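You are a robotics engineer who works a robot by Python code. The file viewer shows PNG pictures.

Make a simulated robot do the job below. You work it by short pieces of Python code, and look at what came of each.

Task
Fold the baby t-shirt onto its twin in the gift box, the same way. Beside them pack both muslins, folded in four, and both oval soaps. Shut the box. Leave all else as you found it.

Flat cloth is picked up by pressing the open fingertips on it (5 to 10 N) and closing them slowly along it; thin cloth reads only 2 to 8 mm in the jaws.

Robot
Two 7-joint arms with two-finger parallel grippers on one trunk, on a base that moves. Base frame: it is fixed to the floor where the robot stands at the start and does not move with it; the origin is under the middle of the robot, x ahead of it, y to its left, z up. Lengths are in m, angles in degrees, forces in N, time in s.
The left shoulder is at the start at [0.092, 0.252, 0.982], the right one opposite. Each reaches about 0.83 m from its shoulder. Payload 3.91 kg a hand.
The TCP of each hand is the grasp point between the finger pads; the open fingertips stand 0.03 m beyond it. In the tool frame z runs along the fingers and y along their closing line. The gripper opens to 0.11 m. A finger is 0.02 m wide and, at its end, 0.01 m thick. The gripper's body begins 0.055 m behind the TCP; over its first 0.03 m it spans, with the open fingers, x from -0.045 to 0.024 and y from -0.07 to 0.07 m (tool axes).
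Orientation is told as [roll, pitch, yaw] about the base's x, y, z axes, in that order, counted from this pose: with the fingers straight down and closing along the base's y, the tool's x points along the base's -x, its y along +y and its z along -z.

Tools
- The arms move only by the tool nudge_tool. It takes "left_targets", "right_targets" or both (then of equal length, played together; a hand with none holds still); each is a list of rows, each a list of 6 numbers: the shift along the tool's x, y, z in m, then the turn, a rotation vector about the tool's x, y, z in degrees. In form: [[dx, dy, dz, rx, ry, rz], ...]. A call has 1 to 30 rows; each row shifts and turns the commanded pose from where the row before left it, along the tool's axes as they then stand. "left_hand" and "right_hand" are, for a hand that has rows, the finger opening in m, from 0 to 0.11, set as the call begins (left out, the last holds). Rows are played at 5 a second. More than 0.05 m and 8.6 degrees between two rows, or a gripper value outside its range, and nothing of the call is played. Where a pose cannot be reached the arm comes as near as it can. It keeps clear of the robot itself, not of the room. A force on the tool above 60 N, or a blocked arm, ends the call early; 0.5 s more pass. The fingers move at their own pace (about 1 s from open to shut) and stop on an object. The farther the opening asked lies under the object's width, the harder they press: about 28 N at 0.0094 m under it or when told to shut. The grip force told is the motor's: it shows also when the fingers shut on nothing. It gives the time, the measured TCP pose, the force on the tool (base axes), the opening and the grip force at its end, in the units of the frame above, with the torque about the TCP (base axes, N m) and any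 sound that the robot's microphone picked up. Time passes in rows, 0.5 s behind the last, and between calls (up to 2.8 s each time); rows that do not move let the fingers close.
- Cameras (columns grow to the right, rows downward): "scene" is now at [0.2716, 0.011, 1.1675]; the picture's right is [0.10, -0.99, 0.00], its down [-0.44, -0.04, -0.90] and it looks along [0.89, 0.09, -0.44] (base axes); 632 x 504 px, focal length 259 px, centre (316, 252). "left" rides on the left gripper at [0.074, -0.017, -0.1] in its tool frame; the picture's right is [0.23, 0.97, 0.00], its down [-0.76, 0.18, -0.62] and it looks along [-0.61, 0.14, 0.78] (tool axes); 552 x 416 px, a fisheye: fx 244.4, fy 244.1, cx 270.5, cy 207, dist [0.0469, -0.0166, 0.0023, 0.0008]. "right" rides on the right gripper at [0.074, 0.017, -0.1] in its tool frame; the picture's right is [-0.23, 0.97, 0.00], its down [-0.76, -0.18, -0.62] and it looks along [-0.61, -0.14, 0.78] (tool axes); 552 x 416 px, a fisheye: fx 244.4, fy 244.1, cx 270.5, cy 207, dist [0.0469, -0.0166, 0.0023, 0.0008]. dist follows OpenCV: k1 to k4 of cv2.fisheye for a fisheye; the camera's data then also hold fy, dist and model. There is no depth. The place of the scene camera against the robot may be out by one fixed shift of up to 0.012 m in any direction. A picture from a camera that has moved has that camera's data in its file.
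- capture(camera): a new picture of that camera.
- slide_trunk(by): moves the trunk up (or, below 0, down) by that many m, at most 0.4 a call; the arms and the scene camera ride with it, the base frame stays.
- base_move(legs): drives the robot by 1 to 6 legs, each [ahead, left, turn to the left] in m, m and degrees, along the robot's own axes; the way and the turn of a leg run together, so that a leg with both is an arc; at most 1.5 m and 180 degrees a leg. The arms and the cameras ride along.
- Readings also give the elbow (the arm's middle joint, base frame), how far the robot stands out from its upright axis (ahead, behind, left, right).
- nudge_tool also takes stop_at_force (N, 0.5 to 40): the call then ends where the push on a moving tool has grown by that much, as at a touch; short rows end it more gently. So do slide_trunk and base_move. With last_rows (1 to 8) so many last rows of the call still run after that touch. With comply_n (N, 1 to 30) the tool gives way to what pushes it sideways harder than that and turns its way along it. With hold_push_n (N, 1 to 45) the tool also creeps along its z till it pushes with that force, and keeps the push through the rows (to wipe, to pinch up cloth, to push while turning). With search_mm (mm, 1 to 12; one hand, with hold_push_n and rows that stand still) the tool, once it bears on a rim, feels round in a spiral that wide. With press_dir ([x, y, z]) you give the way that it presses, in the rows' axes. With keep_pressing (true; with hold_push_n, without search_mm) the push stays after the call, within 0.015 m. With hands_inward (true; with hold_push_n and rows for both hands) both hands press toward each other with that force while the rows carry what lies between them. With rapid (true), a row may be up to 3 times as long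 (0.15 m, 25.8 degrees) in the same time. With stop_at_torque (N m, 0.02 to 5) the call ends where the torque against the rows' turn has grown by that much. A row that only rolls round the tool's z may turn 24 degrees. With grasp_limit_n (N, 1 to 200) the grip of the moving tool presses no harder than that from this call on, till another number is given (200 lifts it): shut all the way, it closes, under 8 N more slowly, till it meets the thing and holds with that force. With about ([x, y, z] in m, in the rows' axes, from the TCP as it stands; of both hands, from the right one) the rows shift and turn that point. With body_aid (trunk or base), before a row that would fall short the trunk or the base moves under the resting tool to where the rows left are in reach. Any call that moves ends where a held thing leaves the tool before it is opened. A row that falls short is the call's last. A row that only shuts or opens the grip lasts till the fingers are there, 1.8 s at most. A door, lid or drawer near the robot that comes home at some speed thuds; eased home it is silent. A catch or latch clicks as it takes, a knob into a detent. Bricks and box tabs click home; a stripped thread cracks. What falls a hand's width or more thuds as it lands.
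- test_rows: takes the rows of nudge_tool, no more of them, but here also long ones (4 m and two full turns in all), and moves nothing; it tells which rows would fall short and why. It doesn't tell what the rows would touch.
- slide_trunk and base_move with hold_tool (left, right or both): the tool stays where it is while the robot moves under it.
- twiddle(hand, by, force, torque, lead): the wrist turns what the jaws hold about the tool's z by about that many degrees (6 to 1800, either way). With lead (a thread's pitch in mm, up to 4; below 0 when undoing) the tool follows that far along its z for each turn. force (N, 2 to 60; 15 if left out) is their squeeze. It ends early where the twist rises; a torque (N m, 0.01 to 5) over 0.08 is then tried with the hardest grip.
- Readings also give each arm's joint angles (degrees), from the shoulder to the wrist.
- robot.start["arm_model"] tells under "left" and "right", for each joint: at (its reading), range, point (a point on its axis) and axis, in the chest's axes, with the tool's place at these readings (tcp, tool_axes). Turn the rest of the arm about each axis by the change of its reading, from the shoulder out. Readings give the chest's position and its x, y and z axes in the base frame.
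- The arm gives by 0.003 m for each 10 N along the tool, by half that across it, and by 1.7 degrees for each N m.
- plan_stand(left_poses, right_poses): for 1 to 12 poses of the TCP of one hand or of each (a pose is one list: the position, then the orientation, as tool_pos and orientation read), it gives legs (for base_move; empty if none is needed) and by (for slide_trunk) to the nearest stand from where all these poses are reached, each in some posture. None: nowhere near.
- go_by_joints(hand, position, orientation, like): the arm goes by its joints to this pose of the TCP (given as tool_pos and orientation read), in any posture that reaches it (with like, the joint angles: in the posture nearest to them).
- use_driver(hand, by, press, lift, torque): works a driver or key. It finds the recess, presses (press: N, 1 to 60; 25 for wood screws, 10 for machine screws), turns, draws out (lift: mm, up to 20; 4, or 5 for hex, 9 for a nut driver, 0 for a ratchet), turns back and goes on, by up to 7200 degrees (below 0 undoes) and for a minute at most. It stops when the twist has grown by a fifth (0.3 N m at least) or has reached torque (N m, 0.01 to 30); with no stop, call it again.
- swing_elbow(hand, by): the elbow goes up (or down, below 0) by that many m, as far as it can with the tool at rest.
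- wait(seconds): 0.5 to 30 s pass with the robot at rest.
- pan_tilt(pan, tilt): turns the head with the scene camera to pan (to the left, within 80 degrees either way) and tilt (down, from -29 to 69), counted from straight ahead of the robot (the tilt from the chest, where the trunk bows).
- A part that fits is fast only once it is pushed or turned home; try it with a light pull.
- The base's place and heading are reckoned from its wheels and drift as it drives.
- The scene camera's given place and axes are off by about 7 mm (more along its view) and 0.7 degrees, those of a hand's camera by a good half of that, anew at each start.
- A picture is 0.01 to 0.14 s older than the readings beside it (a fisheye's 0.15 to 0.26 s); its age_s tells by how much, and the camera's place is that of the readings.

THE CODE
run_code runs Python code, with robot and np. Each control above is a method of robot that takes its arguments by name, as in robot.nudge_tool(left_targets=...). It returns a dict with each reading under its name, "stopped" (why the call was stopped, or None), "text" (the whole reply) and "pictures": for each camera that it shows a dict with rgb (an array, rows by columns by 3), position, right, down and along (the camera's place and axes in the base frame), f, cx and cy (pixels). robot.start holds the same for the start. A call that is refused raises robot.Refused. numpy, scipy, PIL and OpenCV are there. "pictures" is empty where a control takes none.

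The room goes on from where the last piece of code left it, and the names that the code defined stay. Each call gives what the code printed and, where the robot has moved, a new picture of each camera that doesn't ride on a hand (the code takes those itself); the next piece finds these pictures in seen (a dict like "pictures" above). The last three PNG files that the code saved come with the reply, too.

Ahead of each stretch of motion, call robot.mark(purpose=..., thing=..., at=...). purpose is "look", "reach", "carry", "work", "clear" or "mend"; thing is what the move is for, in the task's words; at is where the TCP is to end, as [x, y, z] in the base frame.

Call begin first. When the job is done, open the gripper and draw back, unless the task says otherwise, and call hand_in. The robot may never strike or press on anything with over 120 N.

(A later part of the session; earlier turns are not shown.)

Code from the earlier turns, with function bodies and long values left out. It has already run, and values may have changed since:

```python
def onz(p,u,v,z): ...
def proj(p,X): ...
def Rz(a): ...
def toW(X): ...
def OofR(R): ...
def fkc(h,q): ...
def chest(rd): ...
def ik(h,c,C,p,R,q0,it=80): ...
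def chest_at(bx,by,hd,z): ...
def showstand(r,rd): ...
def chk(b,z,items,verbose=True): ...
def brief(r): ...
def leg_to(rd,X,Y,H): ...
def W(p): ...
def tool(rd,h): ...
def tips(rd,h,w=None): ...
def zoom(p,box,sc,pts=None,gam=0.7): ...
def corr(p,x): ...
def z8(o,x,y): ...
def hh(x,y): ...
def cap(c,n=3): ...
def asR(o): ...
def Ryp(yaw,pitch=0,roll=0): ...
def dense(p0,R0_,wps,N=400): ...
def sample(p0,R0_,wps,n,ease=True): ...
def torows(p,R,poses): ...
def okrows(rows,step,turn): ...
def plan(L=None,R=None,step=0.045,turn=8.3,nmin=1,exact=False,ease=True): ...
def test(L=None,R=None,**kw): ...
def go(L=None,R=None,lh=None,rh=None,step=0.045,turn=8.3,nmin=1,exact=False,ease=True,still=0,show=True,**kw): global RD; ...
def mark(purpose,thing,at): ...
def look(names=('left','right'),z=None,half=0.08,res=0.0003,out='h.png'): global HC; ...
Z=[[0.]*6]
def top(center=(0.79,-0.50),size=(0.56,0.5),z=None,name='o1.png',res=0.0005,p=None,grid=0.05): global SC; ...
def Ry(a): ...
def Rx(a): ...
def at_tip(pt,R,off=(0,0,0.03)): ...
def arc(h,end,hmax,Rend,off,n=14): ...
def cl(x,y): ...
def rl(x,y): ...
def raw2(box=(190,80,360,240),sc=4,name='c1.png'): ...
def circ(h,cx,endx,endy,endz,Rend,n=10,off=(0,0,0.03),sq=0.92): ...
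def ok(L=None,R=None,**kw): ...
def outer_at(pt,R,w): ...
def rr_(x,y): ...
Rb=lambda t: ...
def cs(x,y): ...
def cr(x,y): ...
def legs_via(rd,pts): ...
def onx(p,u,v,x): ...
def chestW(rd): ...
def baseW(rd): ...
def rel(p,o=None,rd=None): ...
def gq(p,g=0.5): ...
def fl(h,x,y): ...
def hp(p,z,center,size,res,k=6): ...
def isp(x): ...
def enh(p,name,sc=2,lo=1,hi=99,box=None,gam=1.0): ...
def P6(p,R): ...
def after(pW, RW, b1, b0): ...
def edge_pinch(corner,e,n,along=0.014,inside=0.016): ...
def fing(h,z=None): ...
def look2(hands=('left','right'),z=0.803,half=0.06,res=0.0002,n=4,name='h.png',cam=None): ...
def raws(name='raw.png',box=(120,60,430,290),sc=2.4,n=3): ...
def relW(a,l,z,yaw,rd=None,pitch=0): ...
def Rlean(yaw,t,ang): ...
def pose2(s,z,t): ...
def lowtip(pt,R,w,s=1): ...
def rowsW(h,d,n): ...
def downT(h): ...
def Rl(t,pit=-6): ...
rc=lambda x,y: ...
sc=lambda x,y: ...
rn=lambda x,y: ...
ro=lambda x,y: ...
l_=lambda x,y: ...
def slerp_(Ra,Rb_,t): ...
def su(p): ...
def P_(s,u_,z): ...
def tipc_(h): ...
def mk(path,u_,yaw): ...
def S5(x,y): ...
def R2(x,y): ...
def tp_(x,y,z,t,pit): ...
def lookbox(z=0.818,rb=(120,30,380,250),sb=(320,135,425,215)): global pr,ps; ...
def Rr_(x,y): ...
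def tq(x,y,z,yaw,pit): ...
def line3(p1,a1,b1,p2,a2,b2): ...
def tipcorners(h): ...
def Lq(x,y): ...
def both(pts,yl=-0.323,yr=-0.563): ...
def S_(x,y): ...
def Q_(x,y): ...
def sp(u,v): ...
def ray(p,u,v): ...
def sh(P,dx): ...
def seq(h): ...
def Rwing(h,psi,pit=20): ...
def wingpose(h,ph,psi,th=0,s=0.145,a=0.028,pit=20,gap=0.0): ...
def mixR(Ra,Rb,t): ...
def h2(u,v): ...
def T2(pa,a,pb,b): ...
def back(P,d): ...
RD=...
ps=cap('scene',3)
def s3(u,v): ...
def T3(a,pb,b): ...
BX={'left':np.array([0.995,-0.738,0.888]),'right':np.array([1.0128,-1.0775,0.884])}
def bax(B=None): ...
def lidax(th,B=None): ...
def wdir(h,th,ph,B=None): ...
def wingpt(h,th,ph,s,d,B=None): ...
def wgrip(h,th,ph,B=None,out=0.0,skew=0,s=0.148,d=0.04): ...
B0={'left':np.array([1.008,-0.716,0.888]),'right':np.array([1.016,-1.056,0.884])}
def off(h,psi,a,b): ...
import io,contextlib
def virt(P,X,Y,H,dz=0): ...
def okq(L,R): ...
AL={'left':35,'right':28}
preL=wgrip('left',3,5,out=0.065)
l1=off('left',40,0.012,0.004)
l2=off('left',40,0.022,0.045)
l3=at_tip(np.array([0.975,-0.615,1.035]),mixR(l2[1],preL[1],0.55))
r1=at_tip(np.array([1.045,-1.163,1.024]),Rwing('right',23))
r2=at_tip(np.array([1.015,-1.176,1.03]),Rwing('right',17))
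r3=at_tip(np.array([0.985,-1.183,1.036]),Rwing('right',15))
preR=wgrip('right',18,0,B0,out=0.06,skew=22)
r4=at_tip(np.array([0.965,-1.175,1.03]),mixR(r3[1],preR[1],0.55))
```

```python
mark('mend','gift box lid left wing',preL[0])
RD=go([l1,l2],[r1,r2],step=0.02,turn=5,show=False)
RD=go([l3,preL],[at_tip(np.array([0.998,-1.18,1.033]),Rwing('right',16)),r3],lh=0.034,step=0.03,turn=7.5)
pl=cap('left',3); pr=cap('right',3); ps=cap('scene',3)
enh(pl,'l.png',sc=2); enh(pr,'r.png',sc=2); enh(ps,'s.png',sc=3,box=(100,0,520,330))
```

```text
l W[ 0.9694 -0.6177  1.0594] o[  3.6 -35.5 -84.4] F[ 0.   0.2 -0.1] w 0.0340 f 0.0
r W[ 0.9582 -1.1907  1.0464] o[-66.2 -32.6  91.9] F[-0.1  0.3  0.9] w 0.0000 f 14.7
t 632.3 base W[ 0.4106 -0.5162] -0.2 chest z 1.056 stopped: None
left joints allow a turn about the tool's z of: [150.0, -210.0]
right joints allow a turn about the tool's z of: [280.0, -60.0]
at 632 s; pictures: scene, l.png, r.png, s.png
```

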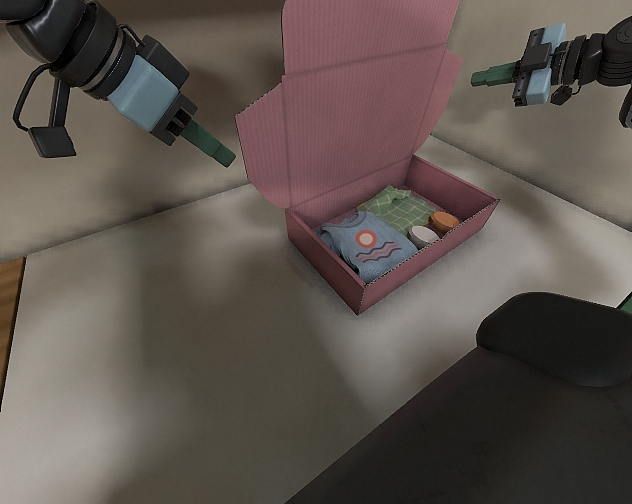

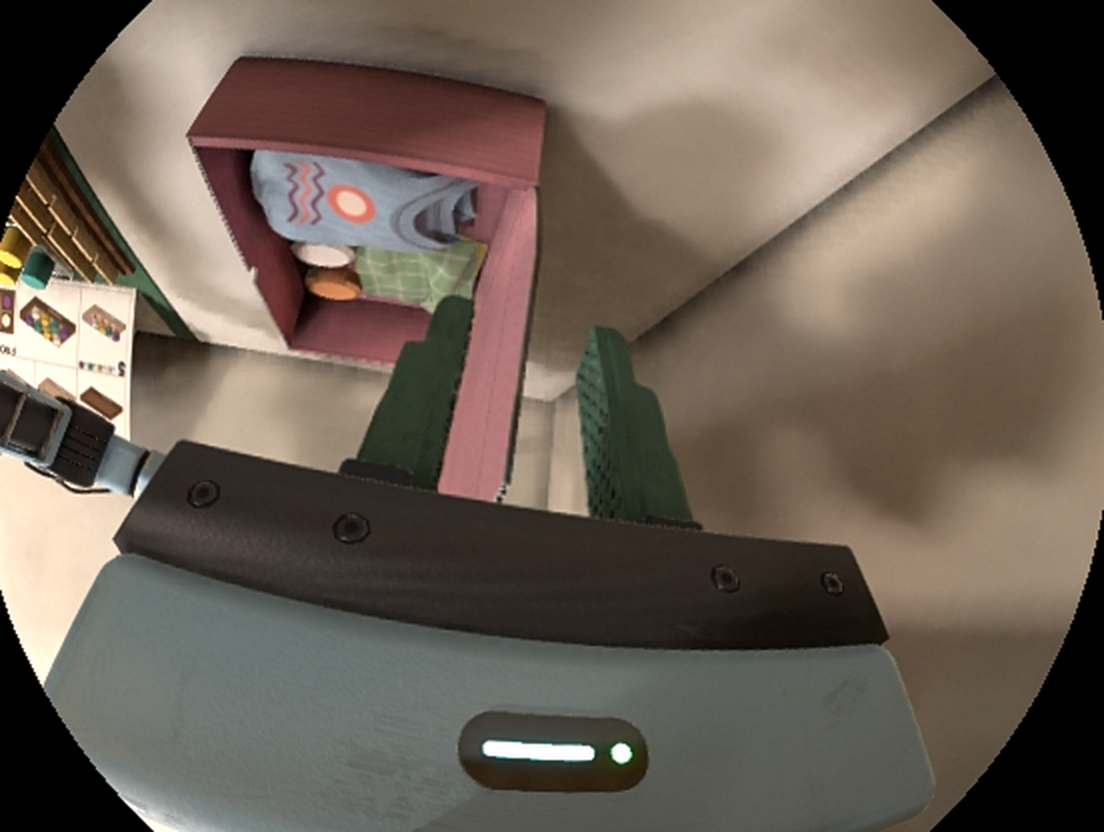

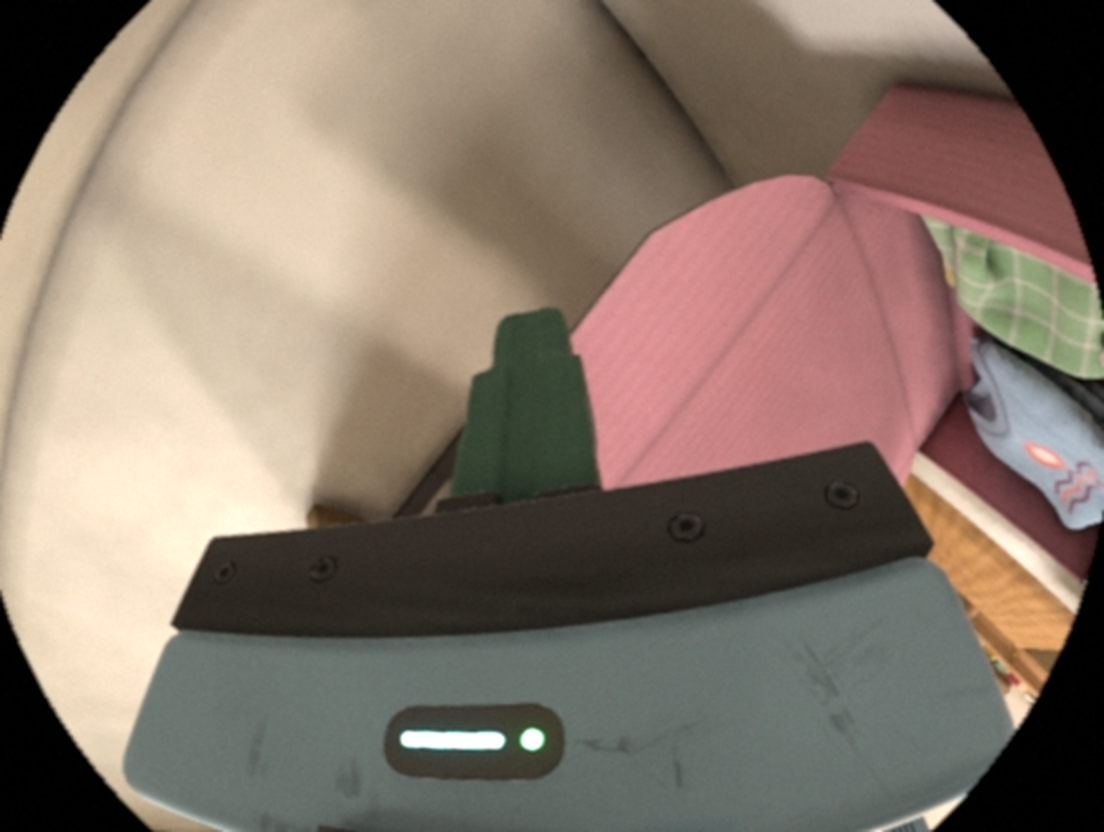

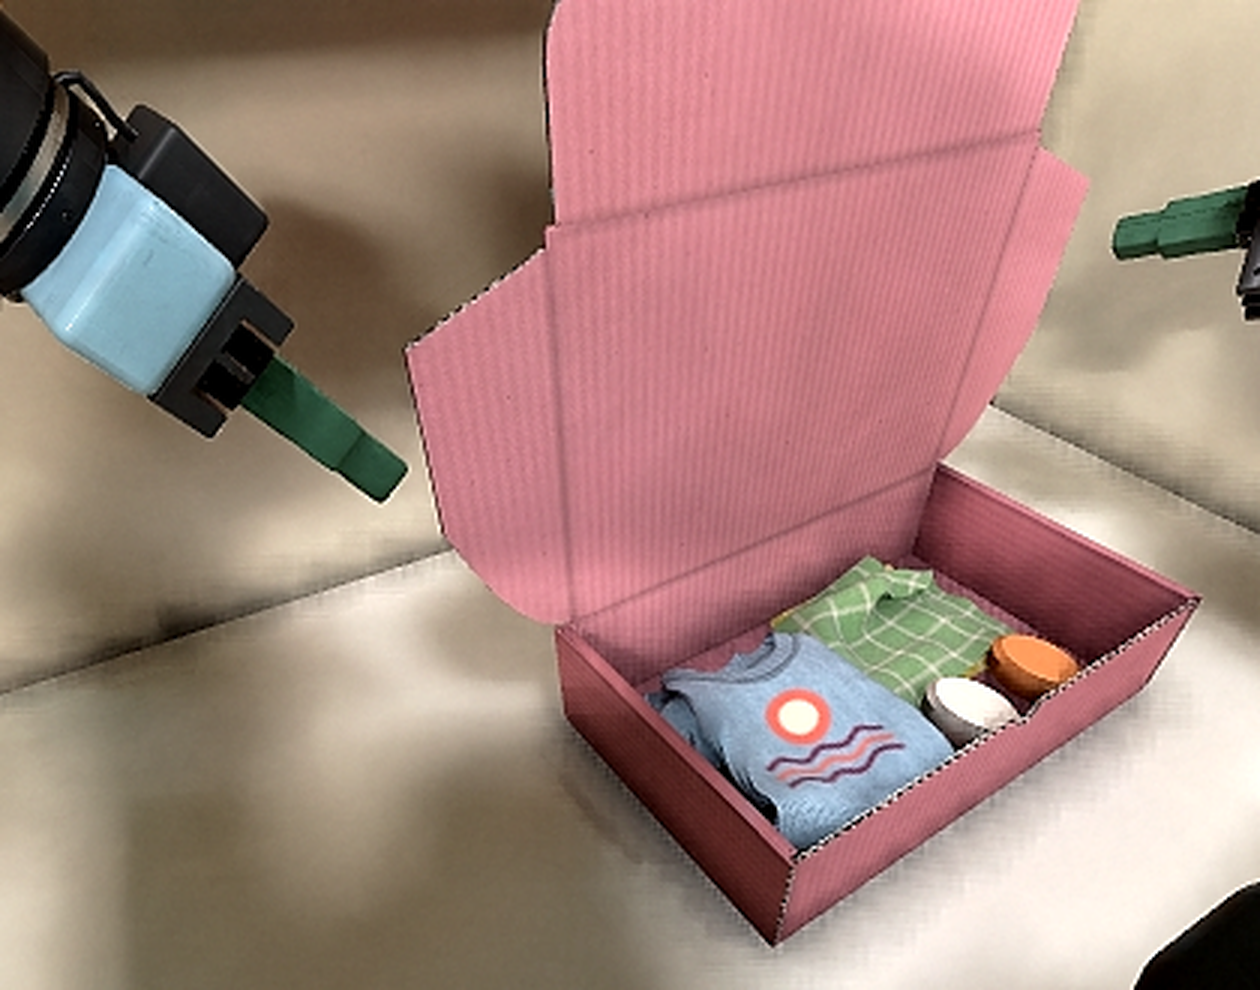

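```python
def onplane2(pa,uv,pb,uv1,uv2):
    o,d=ray(pa,*uv); o2,d1=ray(pb,*uv1); _,d2=ray(pb,*uv2); n=np.cross(d1,d2)
    return o+d*((o2-o)@n)/(d@n)
enh(pl,'l.png',sc=6,box=(210,70,320,260),gam=0.8)
for nm,uv in [('top',(406,349)),('c3',(442,533))]:
    X=onplane2(ps,s3(*uv),pl,h2(526,350),h2(509,480)); p,R=tool(RD,'left'); print(nm,np.round(X,4),'tool',np.round(R.T@(X-p),4))
print('corner',T3((558,626),pl,(538,186)),'FL',T3((795,858),pl,(189,137)),'FR',T3((1201,597),pl,(289,347)))
print('Rcorner',T3((940,462),pr,(829,176)))
# lid tilt from the flap-crease corners
for h,uv in (('left',(556,229)),('right',(1036,134))):
    o,d=ray(ps,*s3(*uv)); ex,ey=bax(); best=None
    for t in np.arange(0.2,0.9,0.0005):
        X=o+t*d; v=X-BX[h]; r=np.hypot(v@ex,v[2])
        if abs(v@ey)<0.0006: print(h,np.round(X,4),round(r,4),round(np.degrees(np.arctan2(-v@ex,v[2])),1)); break
print(np.round(onplane2(ps,s3(1089,182),pr,h2(646,238),h2(572,333)),4))
```

```text
top [ 0.9789 -0.6619  1.0731] tool [-0.0445  0.0042  0.0153]
c3 [ 0.9808 -0.6596  0.984 ] tool [0.0089 0.0018 0.0865]
corner (array([ 0.9922, -0.7231,  0.8905]), array([0.0013, 0.0013])) FL (array([ 0.771 , -0.7346,  0.8923]), array([0.0006, 0.0006])) FR (array([ 0.7881, -1.0906,  0.8927]), array([0.0015, 0.0015]))
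Rcorner (array([ 1.0154, -1.0939,  0.8819]), array([0.0026, 0.0026]))
left [ 0.9806 -0.7383  1.1057] 0.2182 3.8
right [ 1.0041 -1.0774  1.1029] 0.219 2.3
[ 1.0083 -1.1543  1.0695]
at 632 s; pictures: l.png
```

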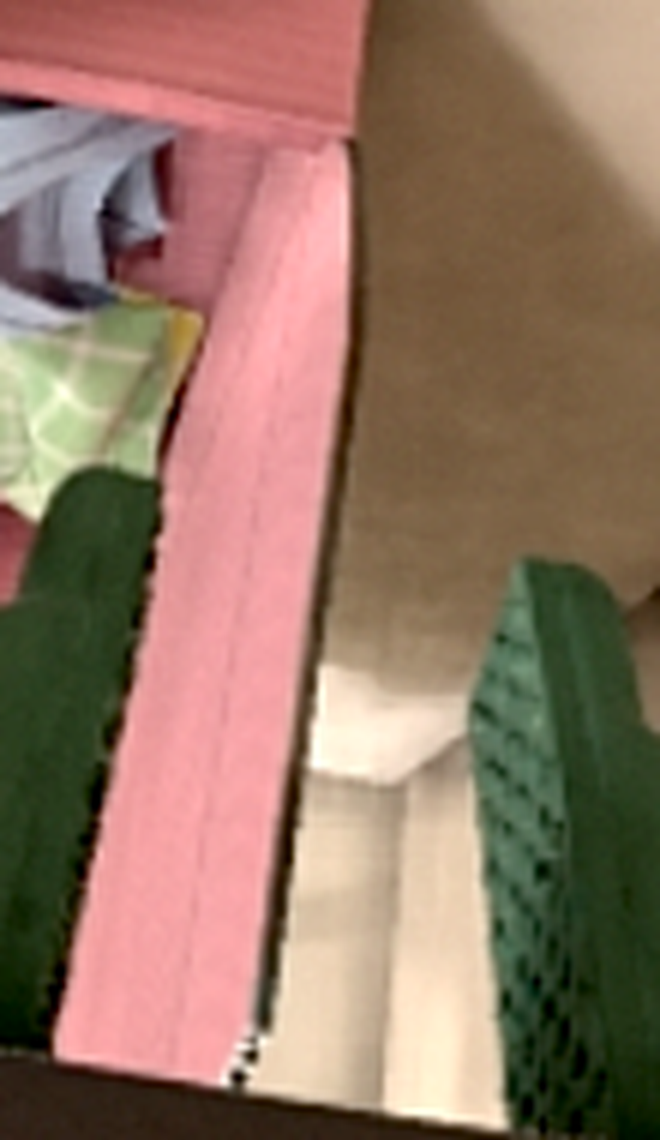

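```python
BX={'left':np.array([0.9945,-0.738,0.888]),'right':np.array([1.0135,-1.078,0.884])}
gL=wgrip('left',2.3,3)
for X in (np.array([0.9789,-0.6619,1.0731]),np.array([0.9808,-0.6596,0.984])): print(np.round(gL[1].T@(X-gL[0]),4))
assert ok([gL],None)
mark('reach','gift box lid left wing',gL[0])
RD=go([gL],None,step=0.02,turn=5,show=False)
RD=robot.nudge_tool(left_targets=Z*2,left_hand=0.0)
brief(RD)
pl=cap('left',3); ps=cap('scene',3)
enh(pl,'l.png',sc=2); enh(ps,'s.png',sc=3,box=(100,0,520,330))
```

```text
[ 0.0088  0.0001 -0.0218]
[ 0.0618 -0.0013  0.0499]
l W[ 0.9812 -0.6821  1.0601] o[  2.6 -35.1 -85.1] F[-0.1 -0.5 -0.2] w 0.0027 f 18.9
r W[ 0.9582 -1.1912  1.046 ] o[-66.2 -32.6  91.9] F[-0.2  0.2  0.7] w 0.0000 f 14.4
t 635.1 base W[ 0.4107 -0.5163] -0.2 chest z 1.056 stopped: None
left joints allow a turn about the tool's z of: [150.0, -200.0]
at 635 s; pictures: scene, l.png, s.png
```

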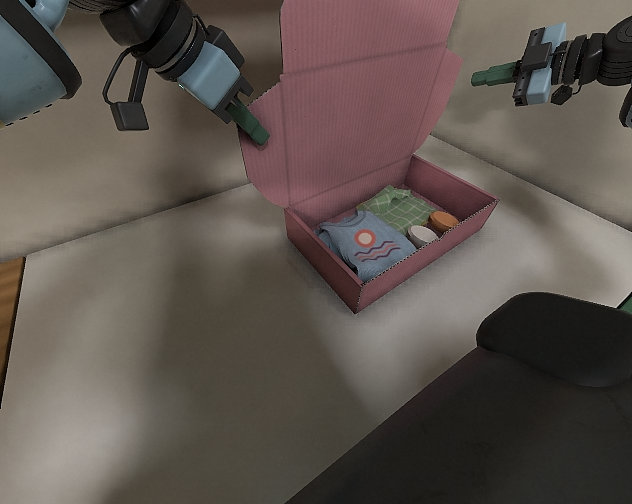

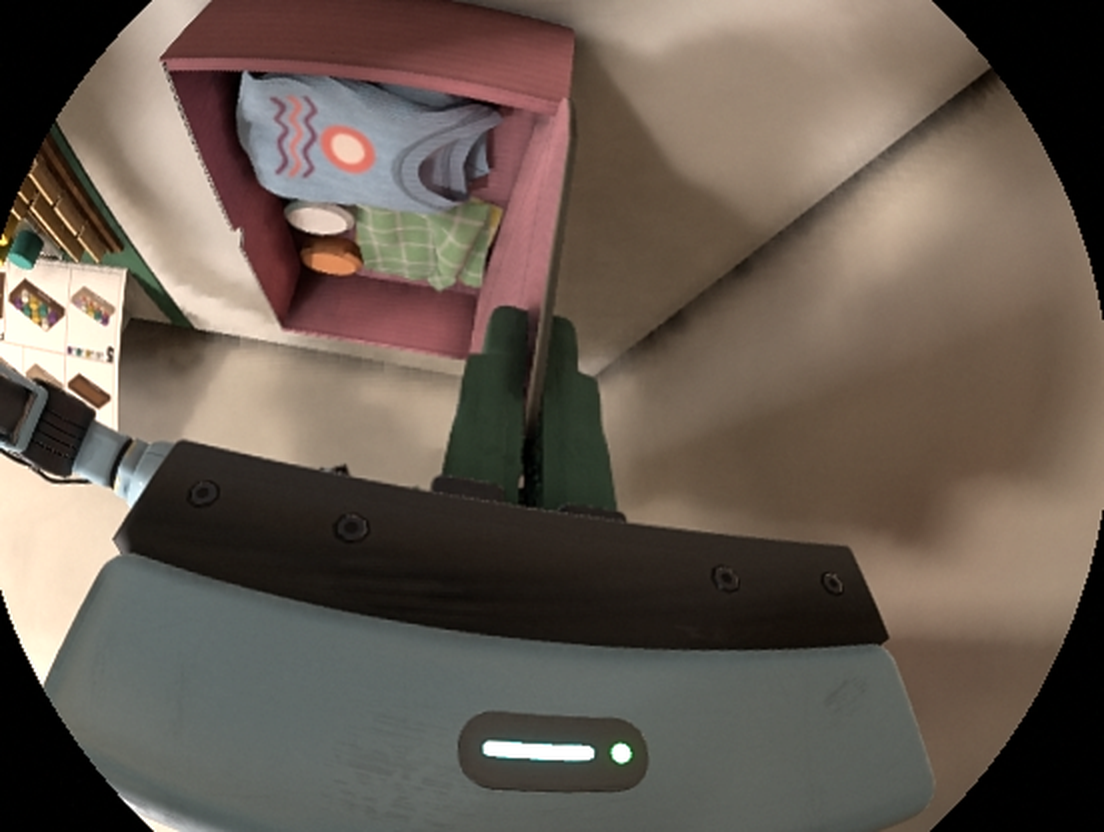

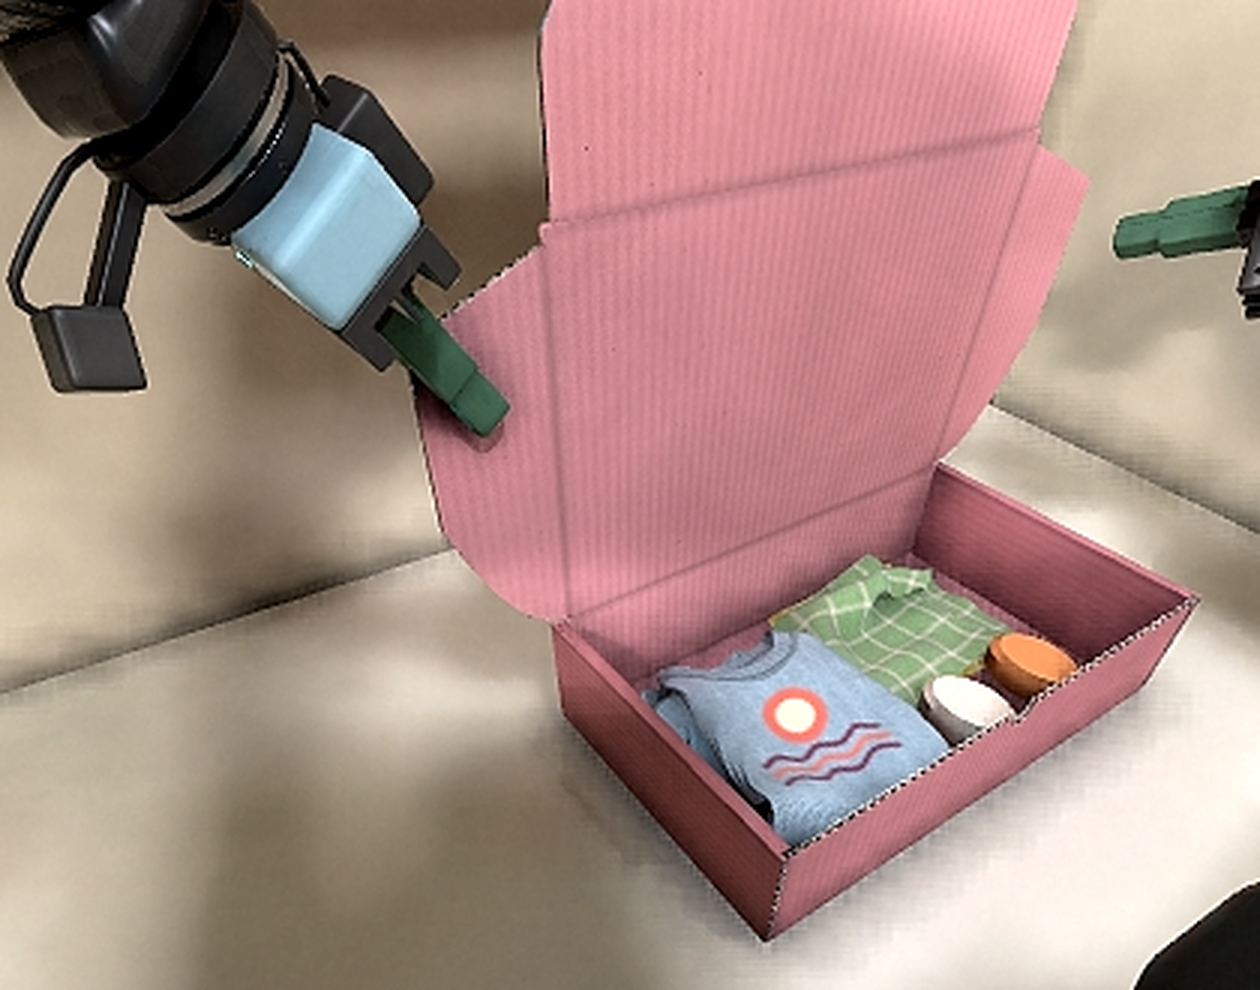

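```python
B1={'left':np.array([1.0105,-0.716,0.888]),'right':np.array([1.0205,-1.056,0.884])}
def mixB(A,B,t): return {k:A[k]*(1-t)+B[k]*t for k in A}
ts=np.linspace(0,1,5)[1:]
PL=[wgrip('left',2.3+(18-2.3)*t,3,mixB(BX,B1,min(1,t*1.33))) for t in ts]
preR=wgrip('right',18,0,B1,out=0.062,skew=22)
pR,RR=tool(RD,'right'); t0=pR+0.03*RR[:,2]; t1=preR[0]+0.03*preR[1][:,2]
PR=[at_tip(t0+(t1-t0)*np.array([t,t**2,t]),mixR(RR,preR[1],t)) for t in ts]
print(np.round(t1,3))
assert ok(PL,PR)
mark('work','gift box lid',PL[-1][0])
RD=go(PL,PR,rh=0.036,step=0.02,turn=4.5)
print(RD['left_moment'])
pl=cap('left',3); pr=cap('right',3); ps=cap('scene',3)
enh(pl,'l.png',sc=2); enh(pr,'r.png',sc=2); enh(ps,'s.png',sc=3,box=(100,0,520,330))
```

```text
[ 0.963 -1.157  1.02 ]
l W[ 0.9524 -0.6596  1.0525] o[ 20.9 -33.9 -97. ] F[-1.1 -1.1  3.1] w 0.0030 f 17.6
r W[ 0.95   -1.1704  1.0433] o[-19.9 -33.4  80. ] F[-0.4 -0.2  0.6] w 0.0359 f 0.0
t 638.0 base W[ 0.4107 -0.5163] -0.2 chest z 1.056 stopped: None
left joints allow a turn about the tool's z of: [160.0, -180.0]
right joints allow a turn about the tool's z of: [270.0, -70.0]
[-0.11, 0.59, 0.07]
at 638 s; pictures: scene, l.png, r.png, s.png
```

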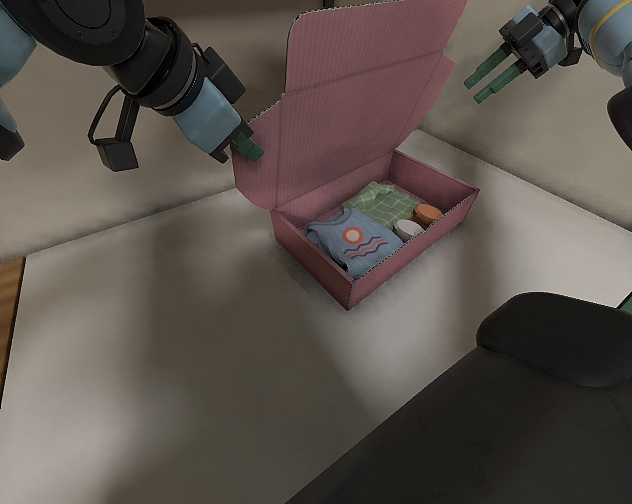

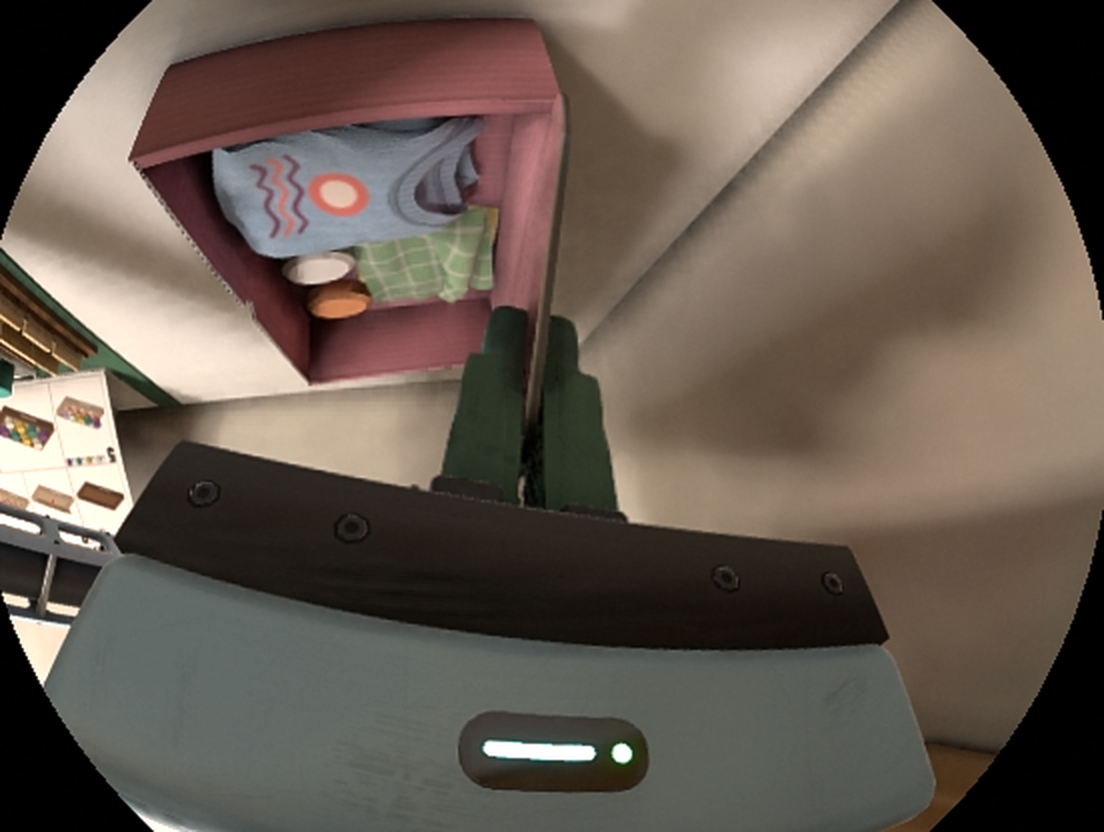

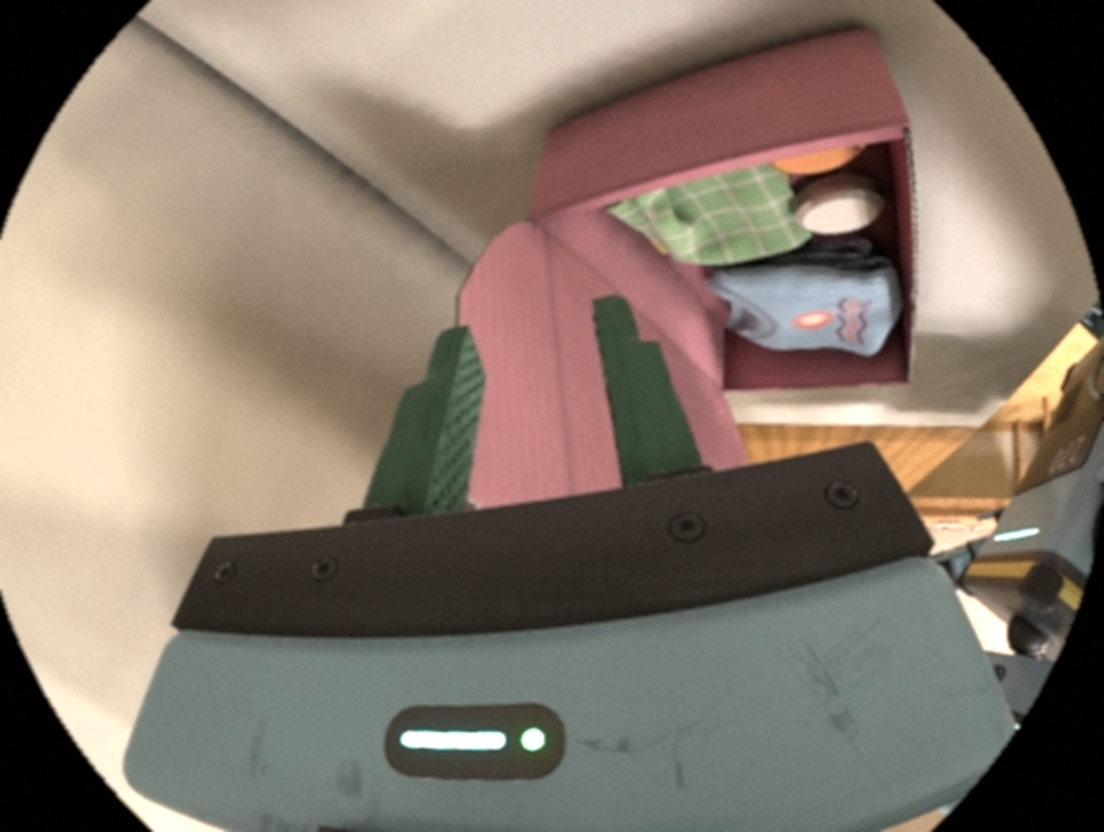

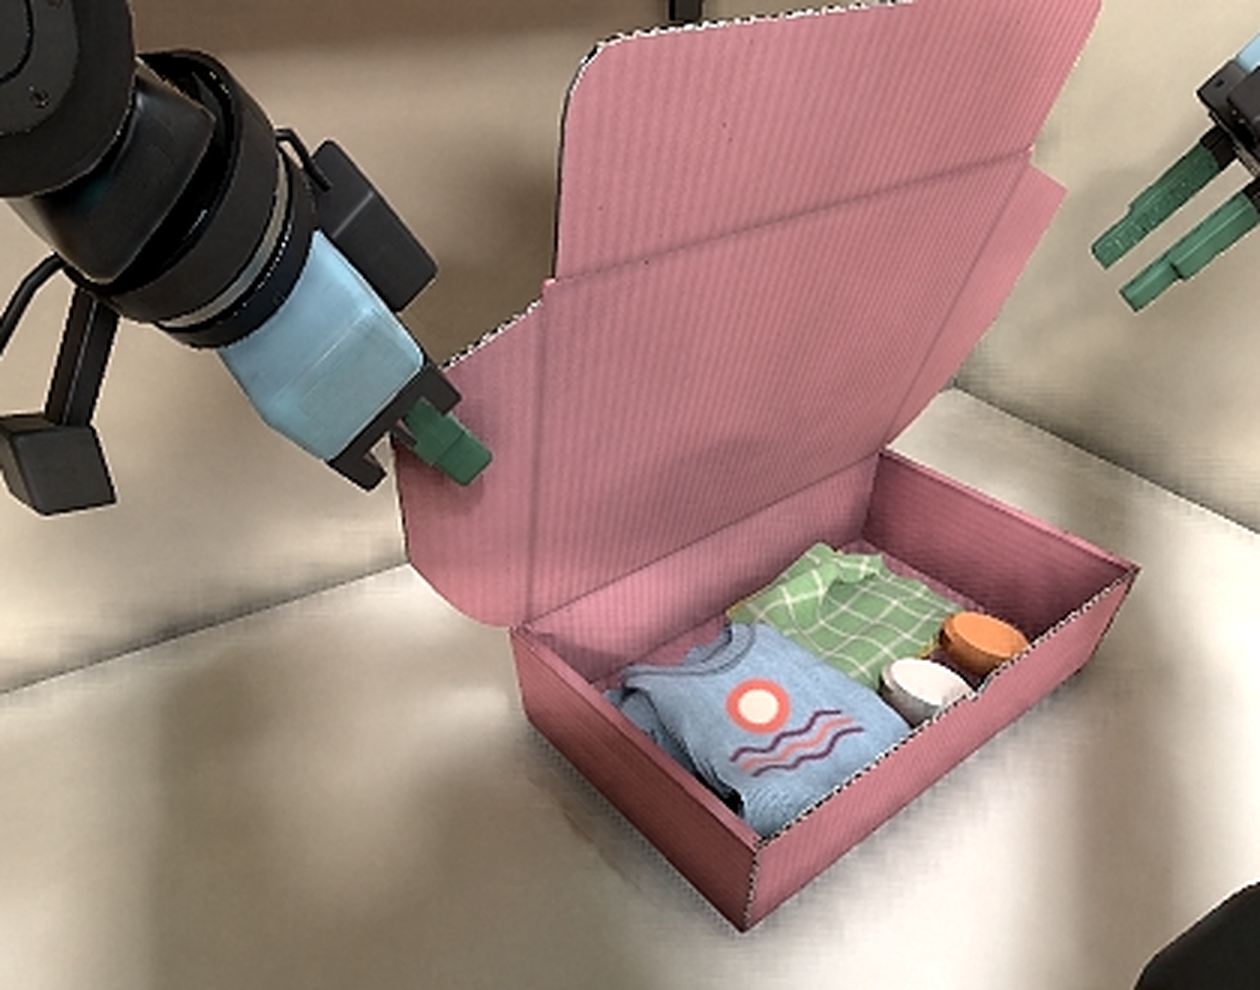

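```python
print('BL',T3((511,630),pl,(559,93)),'FL',T3((758,846),pl,(130,160)))
print('BLb',T3((529,718),pl,(534,19)),'FLb',T3((743,932),pl,(168,67)))
print('BR',T3((887,448),pr,(528,220)),'FR',T3((1139,569),pr,(909,124)),'FRb',T3((1083,666),pr,(869,29)))
print('FR l',T3((1139,569),pl,(309,385)))
print('Rtop',T3((1067,188),pr,(470,503)))
print('BRb',np.round(onz(pr,*h2(549,131),0.803),4))
enh(pr,'r.png',sc=6,box=(200,90,340,265),gam=0.8)
print(RD['left_moment'],RD['right_moment'])
```

```text
BL (array([ 1.0032, -0.6949,  0.8893]), array([0.0008, 0.0008])) FL (array([ 0.786 , -0.7243,  0.8916]), array([0.0004, 0.0004]))
BLb (array([ 1.0036, -0.6978,  0.8099]), array([0.0006, 0.0006])) FLb (array([ 0.7853, -0.7241,  0.8112]), array([0.0019, 0.0019]))
BR (array([ 1.0518, -1.0675,  0.8869]), array([0.0012, 0.0012])) FR (array([ 0.8289, -1.092 ,  0.8867]), array([0.0026, 0.0026])) FRb (array([ 0.8286, -1.0893,  0.7987]), array([0.0036, 0.0036]))
FR l (array([ 0.828 , -1.0812,  0.8951]), array([0.0022, 0.0022]))
Rtop (array([ 1.003 , -1.125 ,  1.0699]), array([0.0001, 0.0001]))
BRb [ 1.049  -1.0689  0.803 ]
[-0.11, 0.59, 0.07] [-0.02, -0.02, 0.0]
at 638 s; pictures: r.png
```

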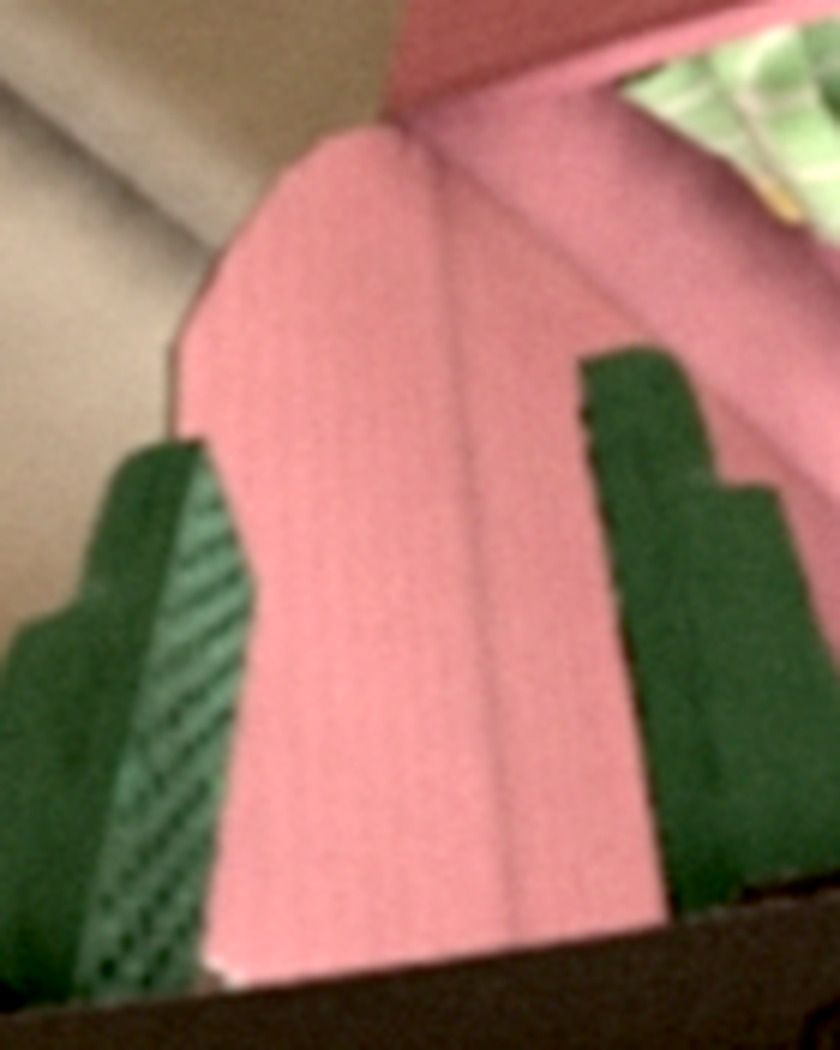

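```python
from PIL import Image,ImageDraw
LL=0.2185; DF=0.075
WING=[(0.0,0.0),(0.006,0.017),(0.029,0.038),(0.062,0.060),(0.095,0.076),(0.186,0.076),(0.212,0.003)]
def lidlines(B,th,phL,phR,be=0):
    ex,ey=bax(B); u,n=lidax(th,B); Ls=[]
    for h,ph in (('left',phL),('right',phR)):
        Ls.append([wingpt(h,th,ph,s,d,B) for s,d in WING]); Ls.append([B[h],B[h]+LL*u])
    f=np.cos(np.radians(be))*u+np.sin(np.radians(be))*n
    a=B['left']+LL*u; b=B['right']+LL*u
    Ls+= [[a,b],[a-0.002*ey,a-0.002*ey+DF*f,b+0.002*ey+DF*f,b+0.002*ey]]
    c=[B['left']+0.0145*ey,B['left']+0.0145*ey-0.224*ex,B['right']-0.0145*ey-0.224*ex,B['right']-0.0145*ey]
    Ls.append(c+[c[0]])
    return Ls
def overlay(p,Ls,name,sc=3,box=None,gam=0.8):
    im=np.array(p['rgb'],float); lo,hi=np.percentile(im,(1,99)); im=np.clip((im-lo)/(hi-lo),0,1)**gam*255
    box=box or (0,0,im.shape[1],im.shape[0])
    I=Image.fromarray(im.astype(np.uint8)).crop(box); I=I.resize((int(I.width*sc),int(I.height*sc)),Image.LANCZOS); D=ImageDraw.Draw(I)
    for L in Ls:
        pts=[]
        for a,b in zip(L[:-1],L[1:]):
            for t in np.linspace(0,1,12):
                q=proj(p,a+(b-a)*t); pts.append(((q[0]+0.5-box[0])*sc,(q[1]+0.5-box[1])*sc))
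        D.line(pts,fill=(0,255,255),width=1)
    I.save(name)
B2={'left':np.array([1.0055,-0.7105,0.888]),'right':np.array([1.0495,-1.0535,0.886])}
Ls=lidlines(B2,16.5,-2,3)
overlay(pr,Ls,'r.png',sc=4,box=(200,0,480,270)); overlay(ps,Ls,'s.png',sc=3.5,box=(190,0,520,320)); overlay(pl,Ls,'l.png',sc=4,box=(50,0,330,270))
```

```text
at 638 s; pictures: r.png, s.png, l.png
```

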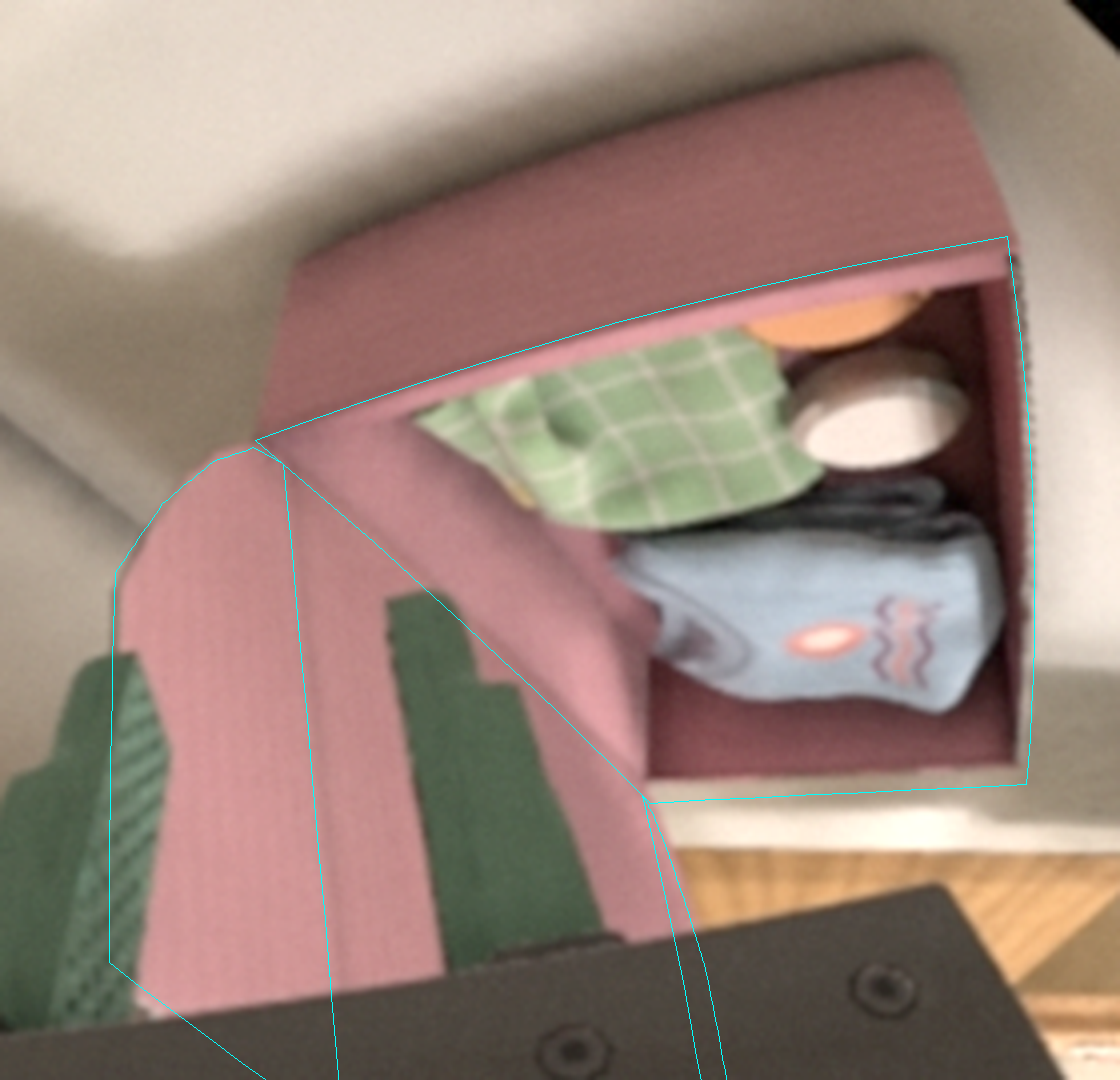

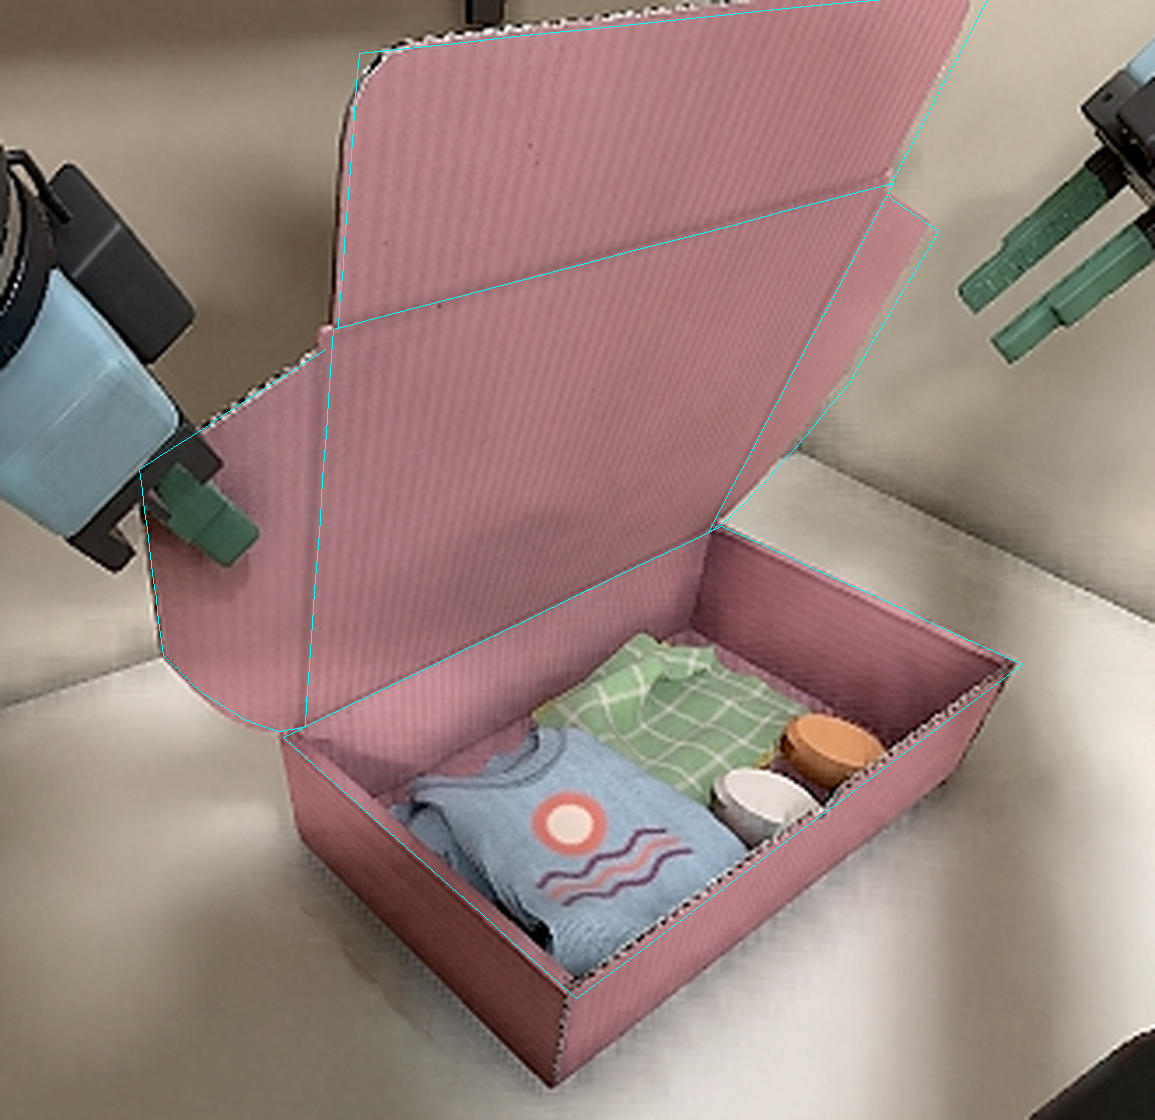

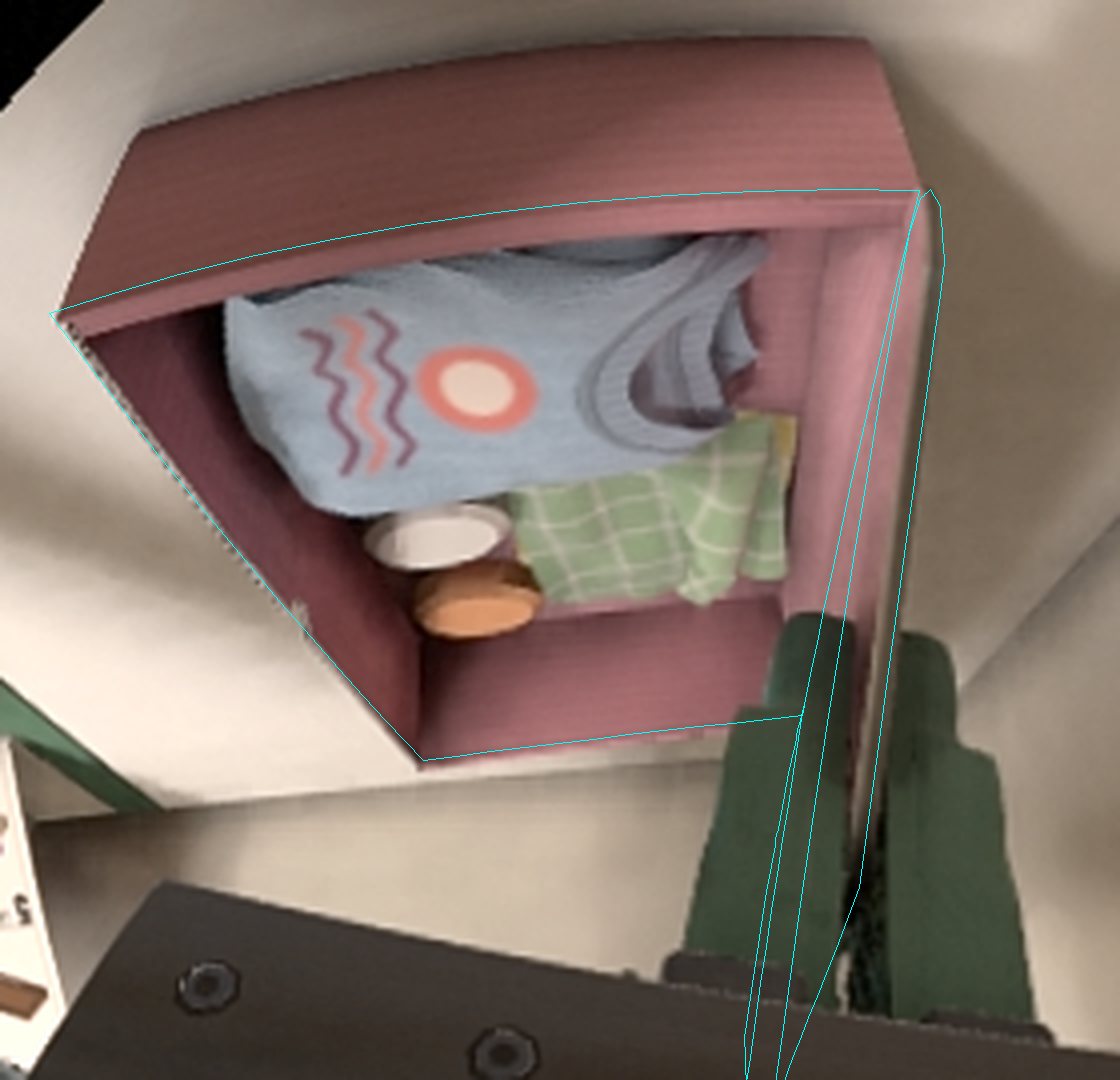

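```python
AL['right']=22
def wrel(h,th,B,s,d,o,phh):
    u,n=lidax(th,B); w=wdir(h,th,phh,B); a=np.radians(AL[h])
    z=-(np.cos(a)*u+np.sin(a)*w); x=np.cos(a)*w-np.sin(a)*u
    return at_tip(wingpt(h,th,0,s,d,B)+o*n,np.column_stack([x,np.cross(z,x),z]))
K=[wrel('right',16.5,B2,0.148,0.088,0.016,42),wrel('right',16.5,B2,0.148,0.062,0.012,32),wrel('right',16.5,B2,0.146,0.04,0.009,21)]
def clear_wing(P,wd,h,th,ph,B):
    # smallest distance between the pad faces and the wing's sampled face
    pts=[wingpt(h,th,ph,s,d,B) for d in np.arange(0,0.0761,0.002) for s in np.arange(0.10,0.2125-0.35*d,0.002)]
    q=(np.array(pts)-P[0])@P[1]; out=[]
    for sg in (1,-1):
        lo=np.array([-0.01,min(sg*wd/2,sg*(wd/2+0.017)),-0.055]); hi=np.array([0.01,max(sg*wd/2,sg*(wd/2+0.017)),0.03])
        out.append(np.linalg.norm(np.maximum(0,np.maximum(lo-q,q-hi)),axis=1).min())
    lo=np.array([-0.045,-0.07,-0.13]); hi=np.array([0.024,0.07,-0.055]); out.append(np.linalg.norm(np.maximum(0,np.maximum(lo-q,q-hi)),axis=1).min())
    return np.round(out,3)
cur=tool(RD,'right'); allK=[cur]+K
for a,b in zip(allK[:-1],allK[1:]):
    for t in (0.33,0.66,1):
        P=(a[0]*(1-t)+b[0]*t,mixR(a[1],b[1],t)); print(clear_wing(P,0.066,'right',16.5,1.5,B2),np.round(P[0]-0.19*P[1][:,2],3))
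print(ok(None,K))
```

```text
[0.065 0.026 0.072] [ 0.879 -1.245  1.196]
[0.049 0.026 0.064] [ 0.89  -1.234  1.2  ]
[0.033 0.032 0.056] [ 0.902 -1.223  1.203]
[0.033 0.025 0.053] [ 0.906 -1.217  1.205]
[0.034 0.021 0.051] [ 0.91  -1.211  1.206]
[0.034 0.017 0.047] [ 0.914 -1.204  1.208]
[0.035 0.015 0.044] [ 0.919 -1.198  1.209]
[0.035 0.014 0.041] [ 0.924 -1.193  1.21 ]
[0.036 0.014 0.037] [ 0.929 -1.187  1.211]
True
at 638 s; pictures: scene
```

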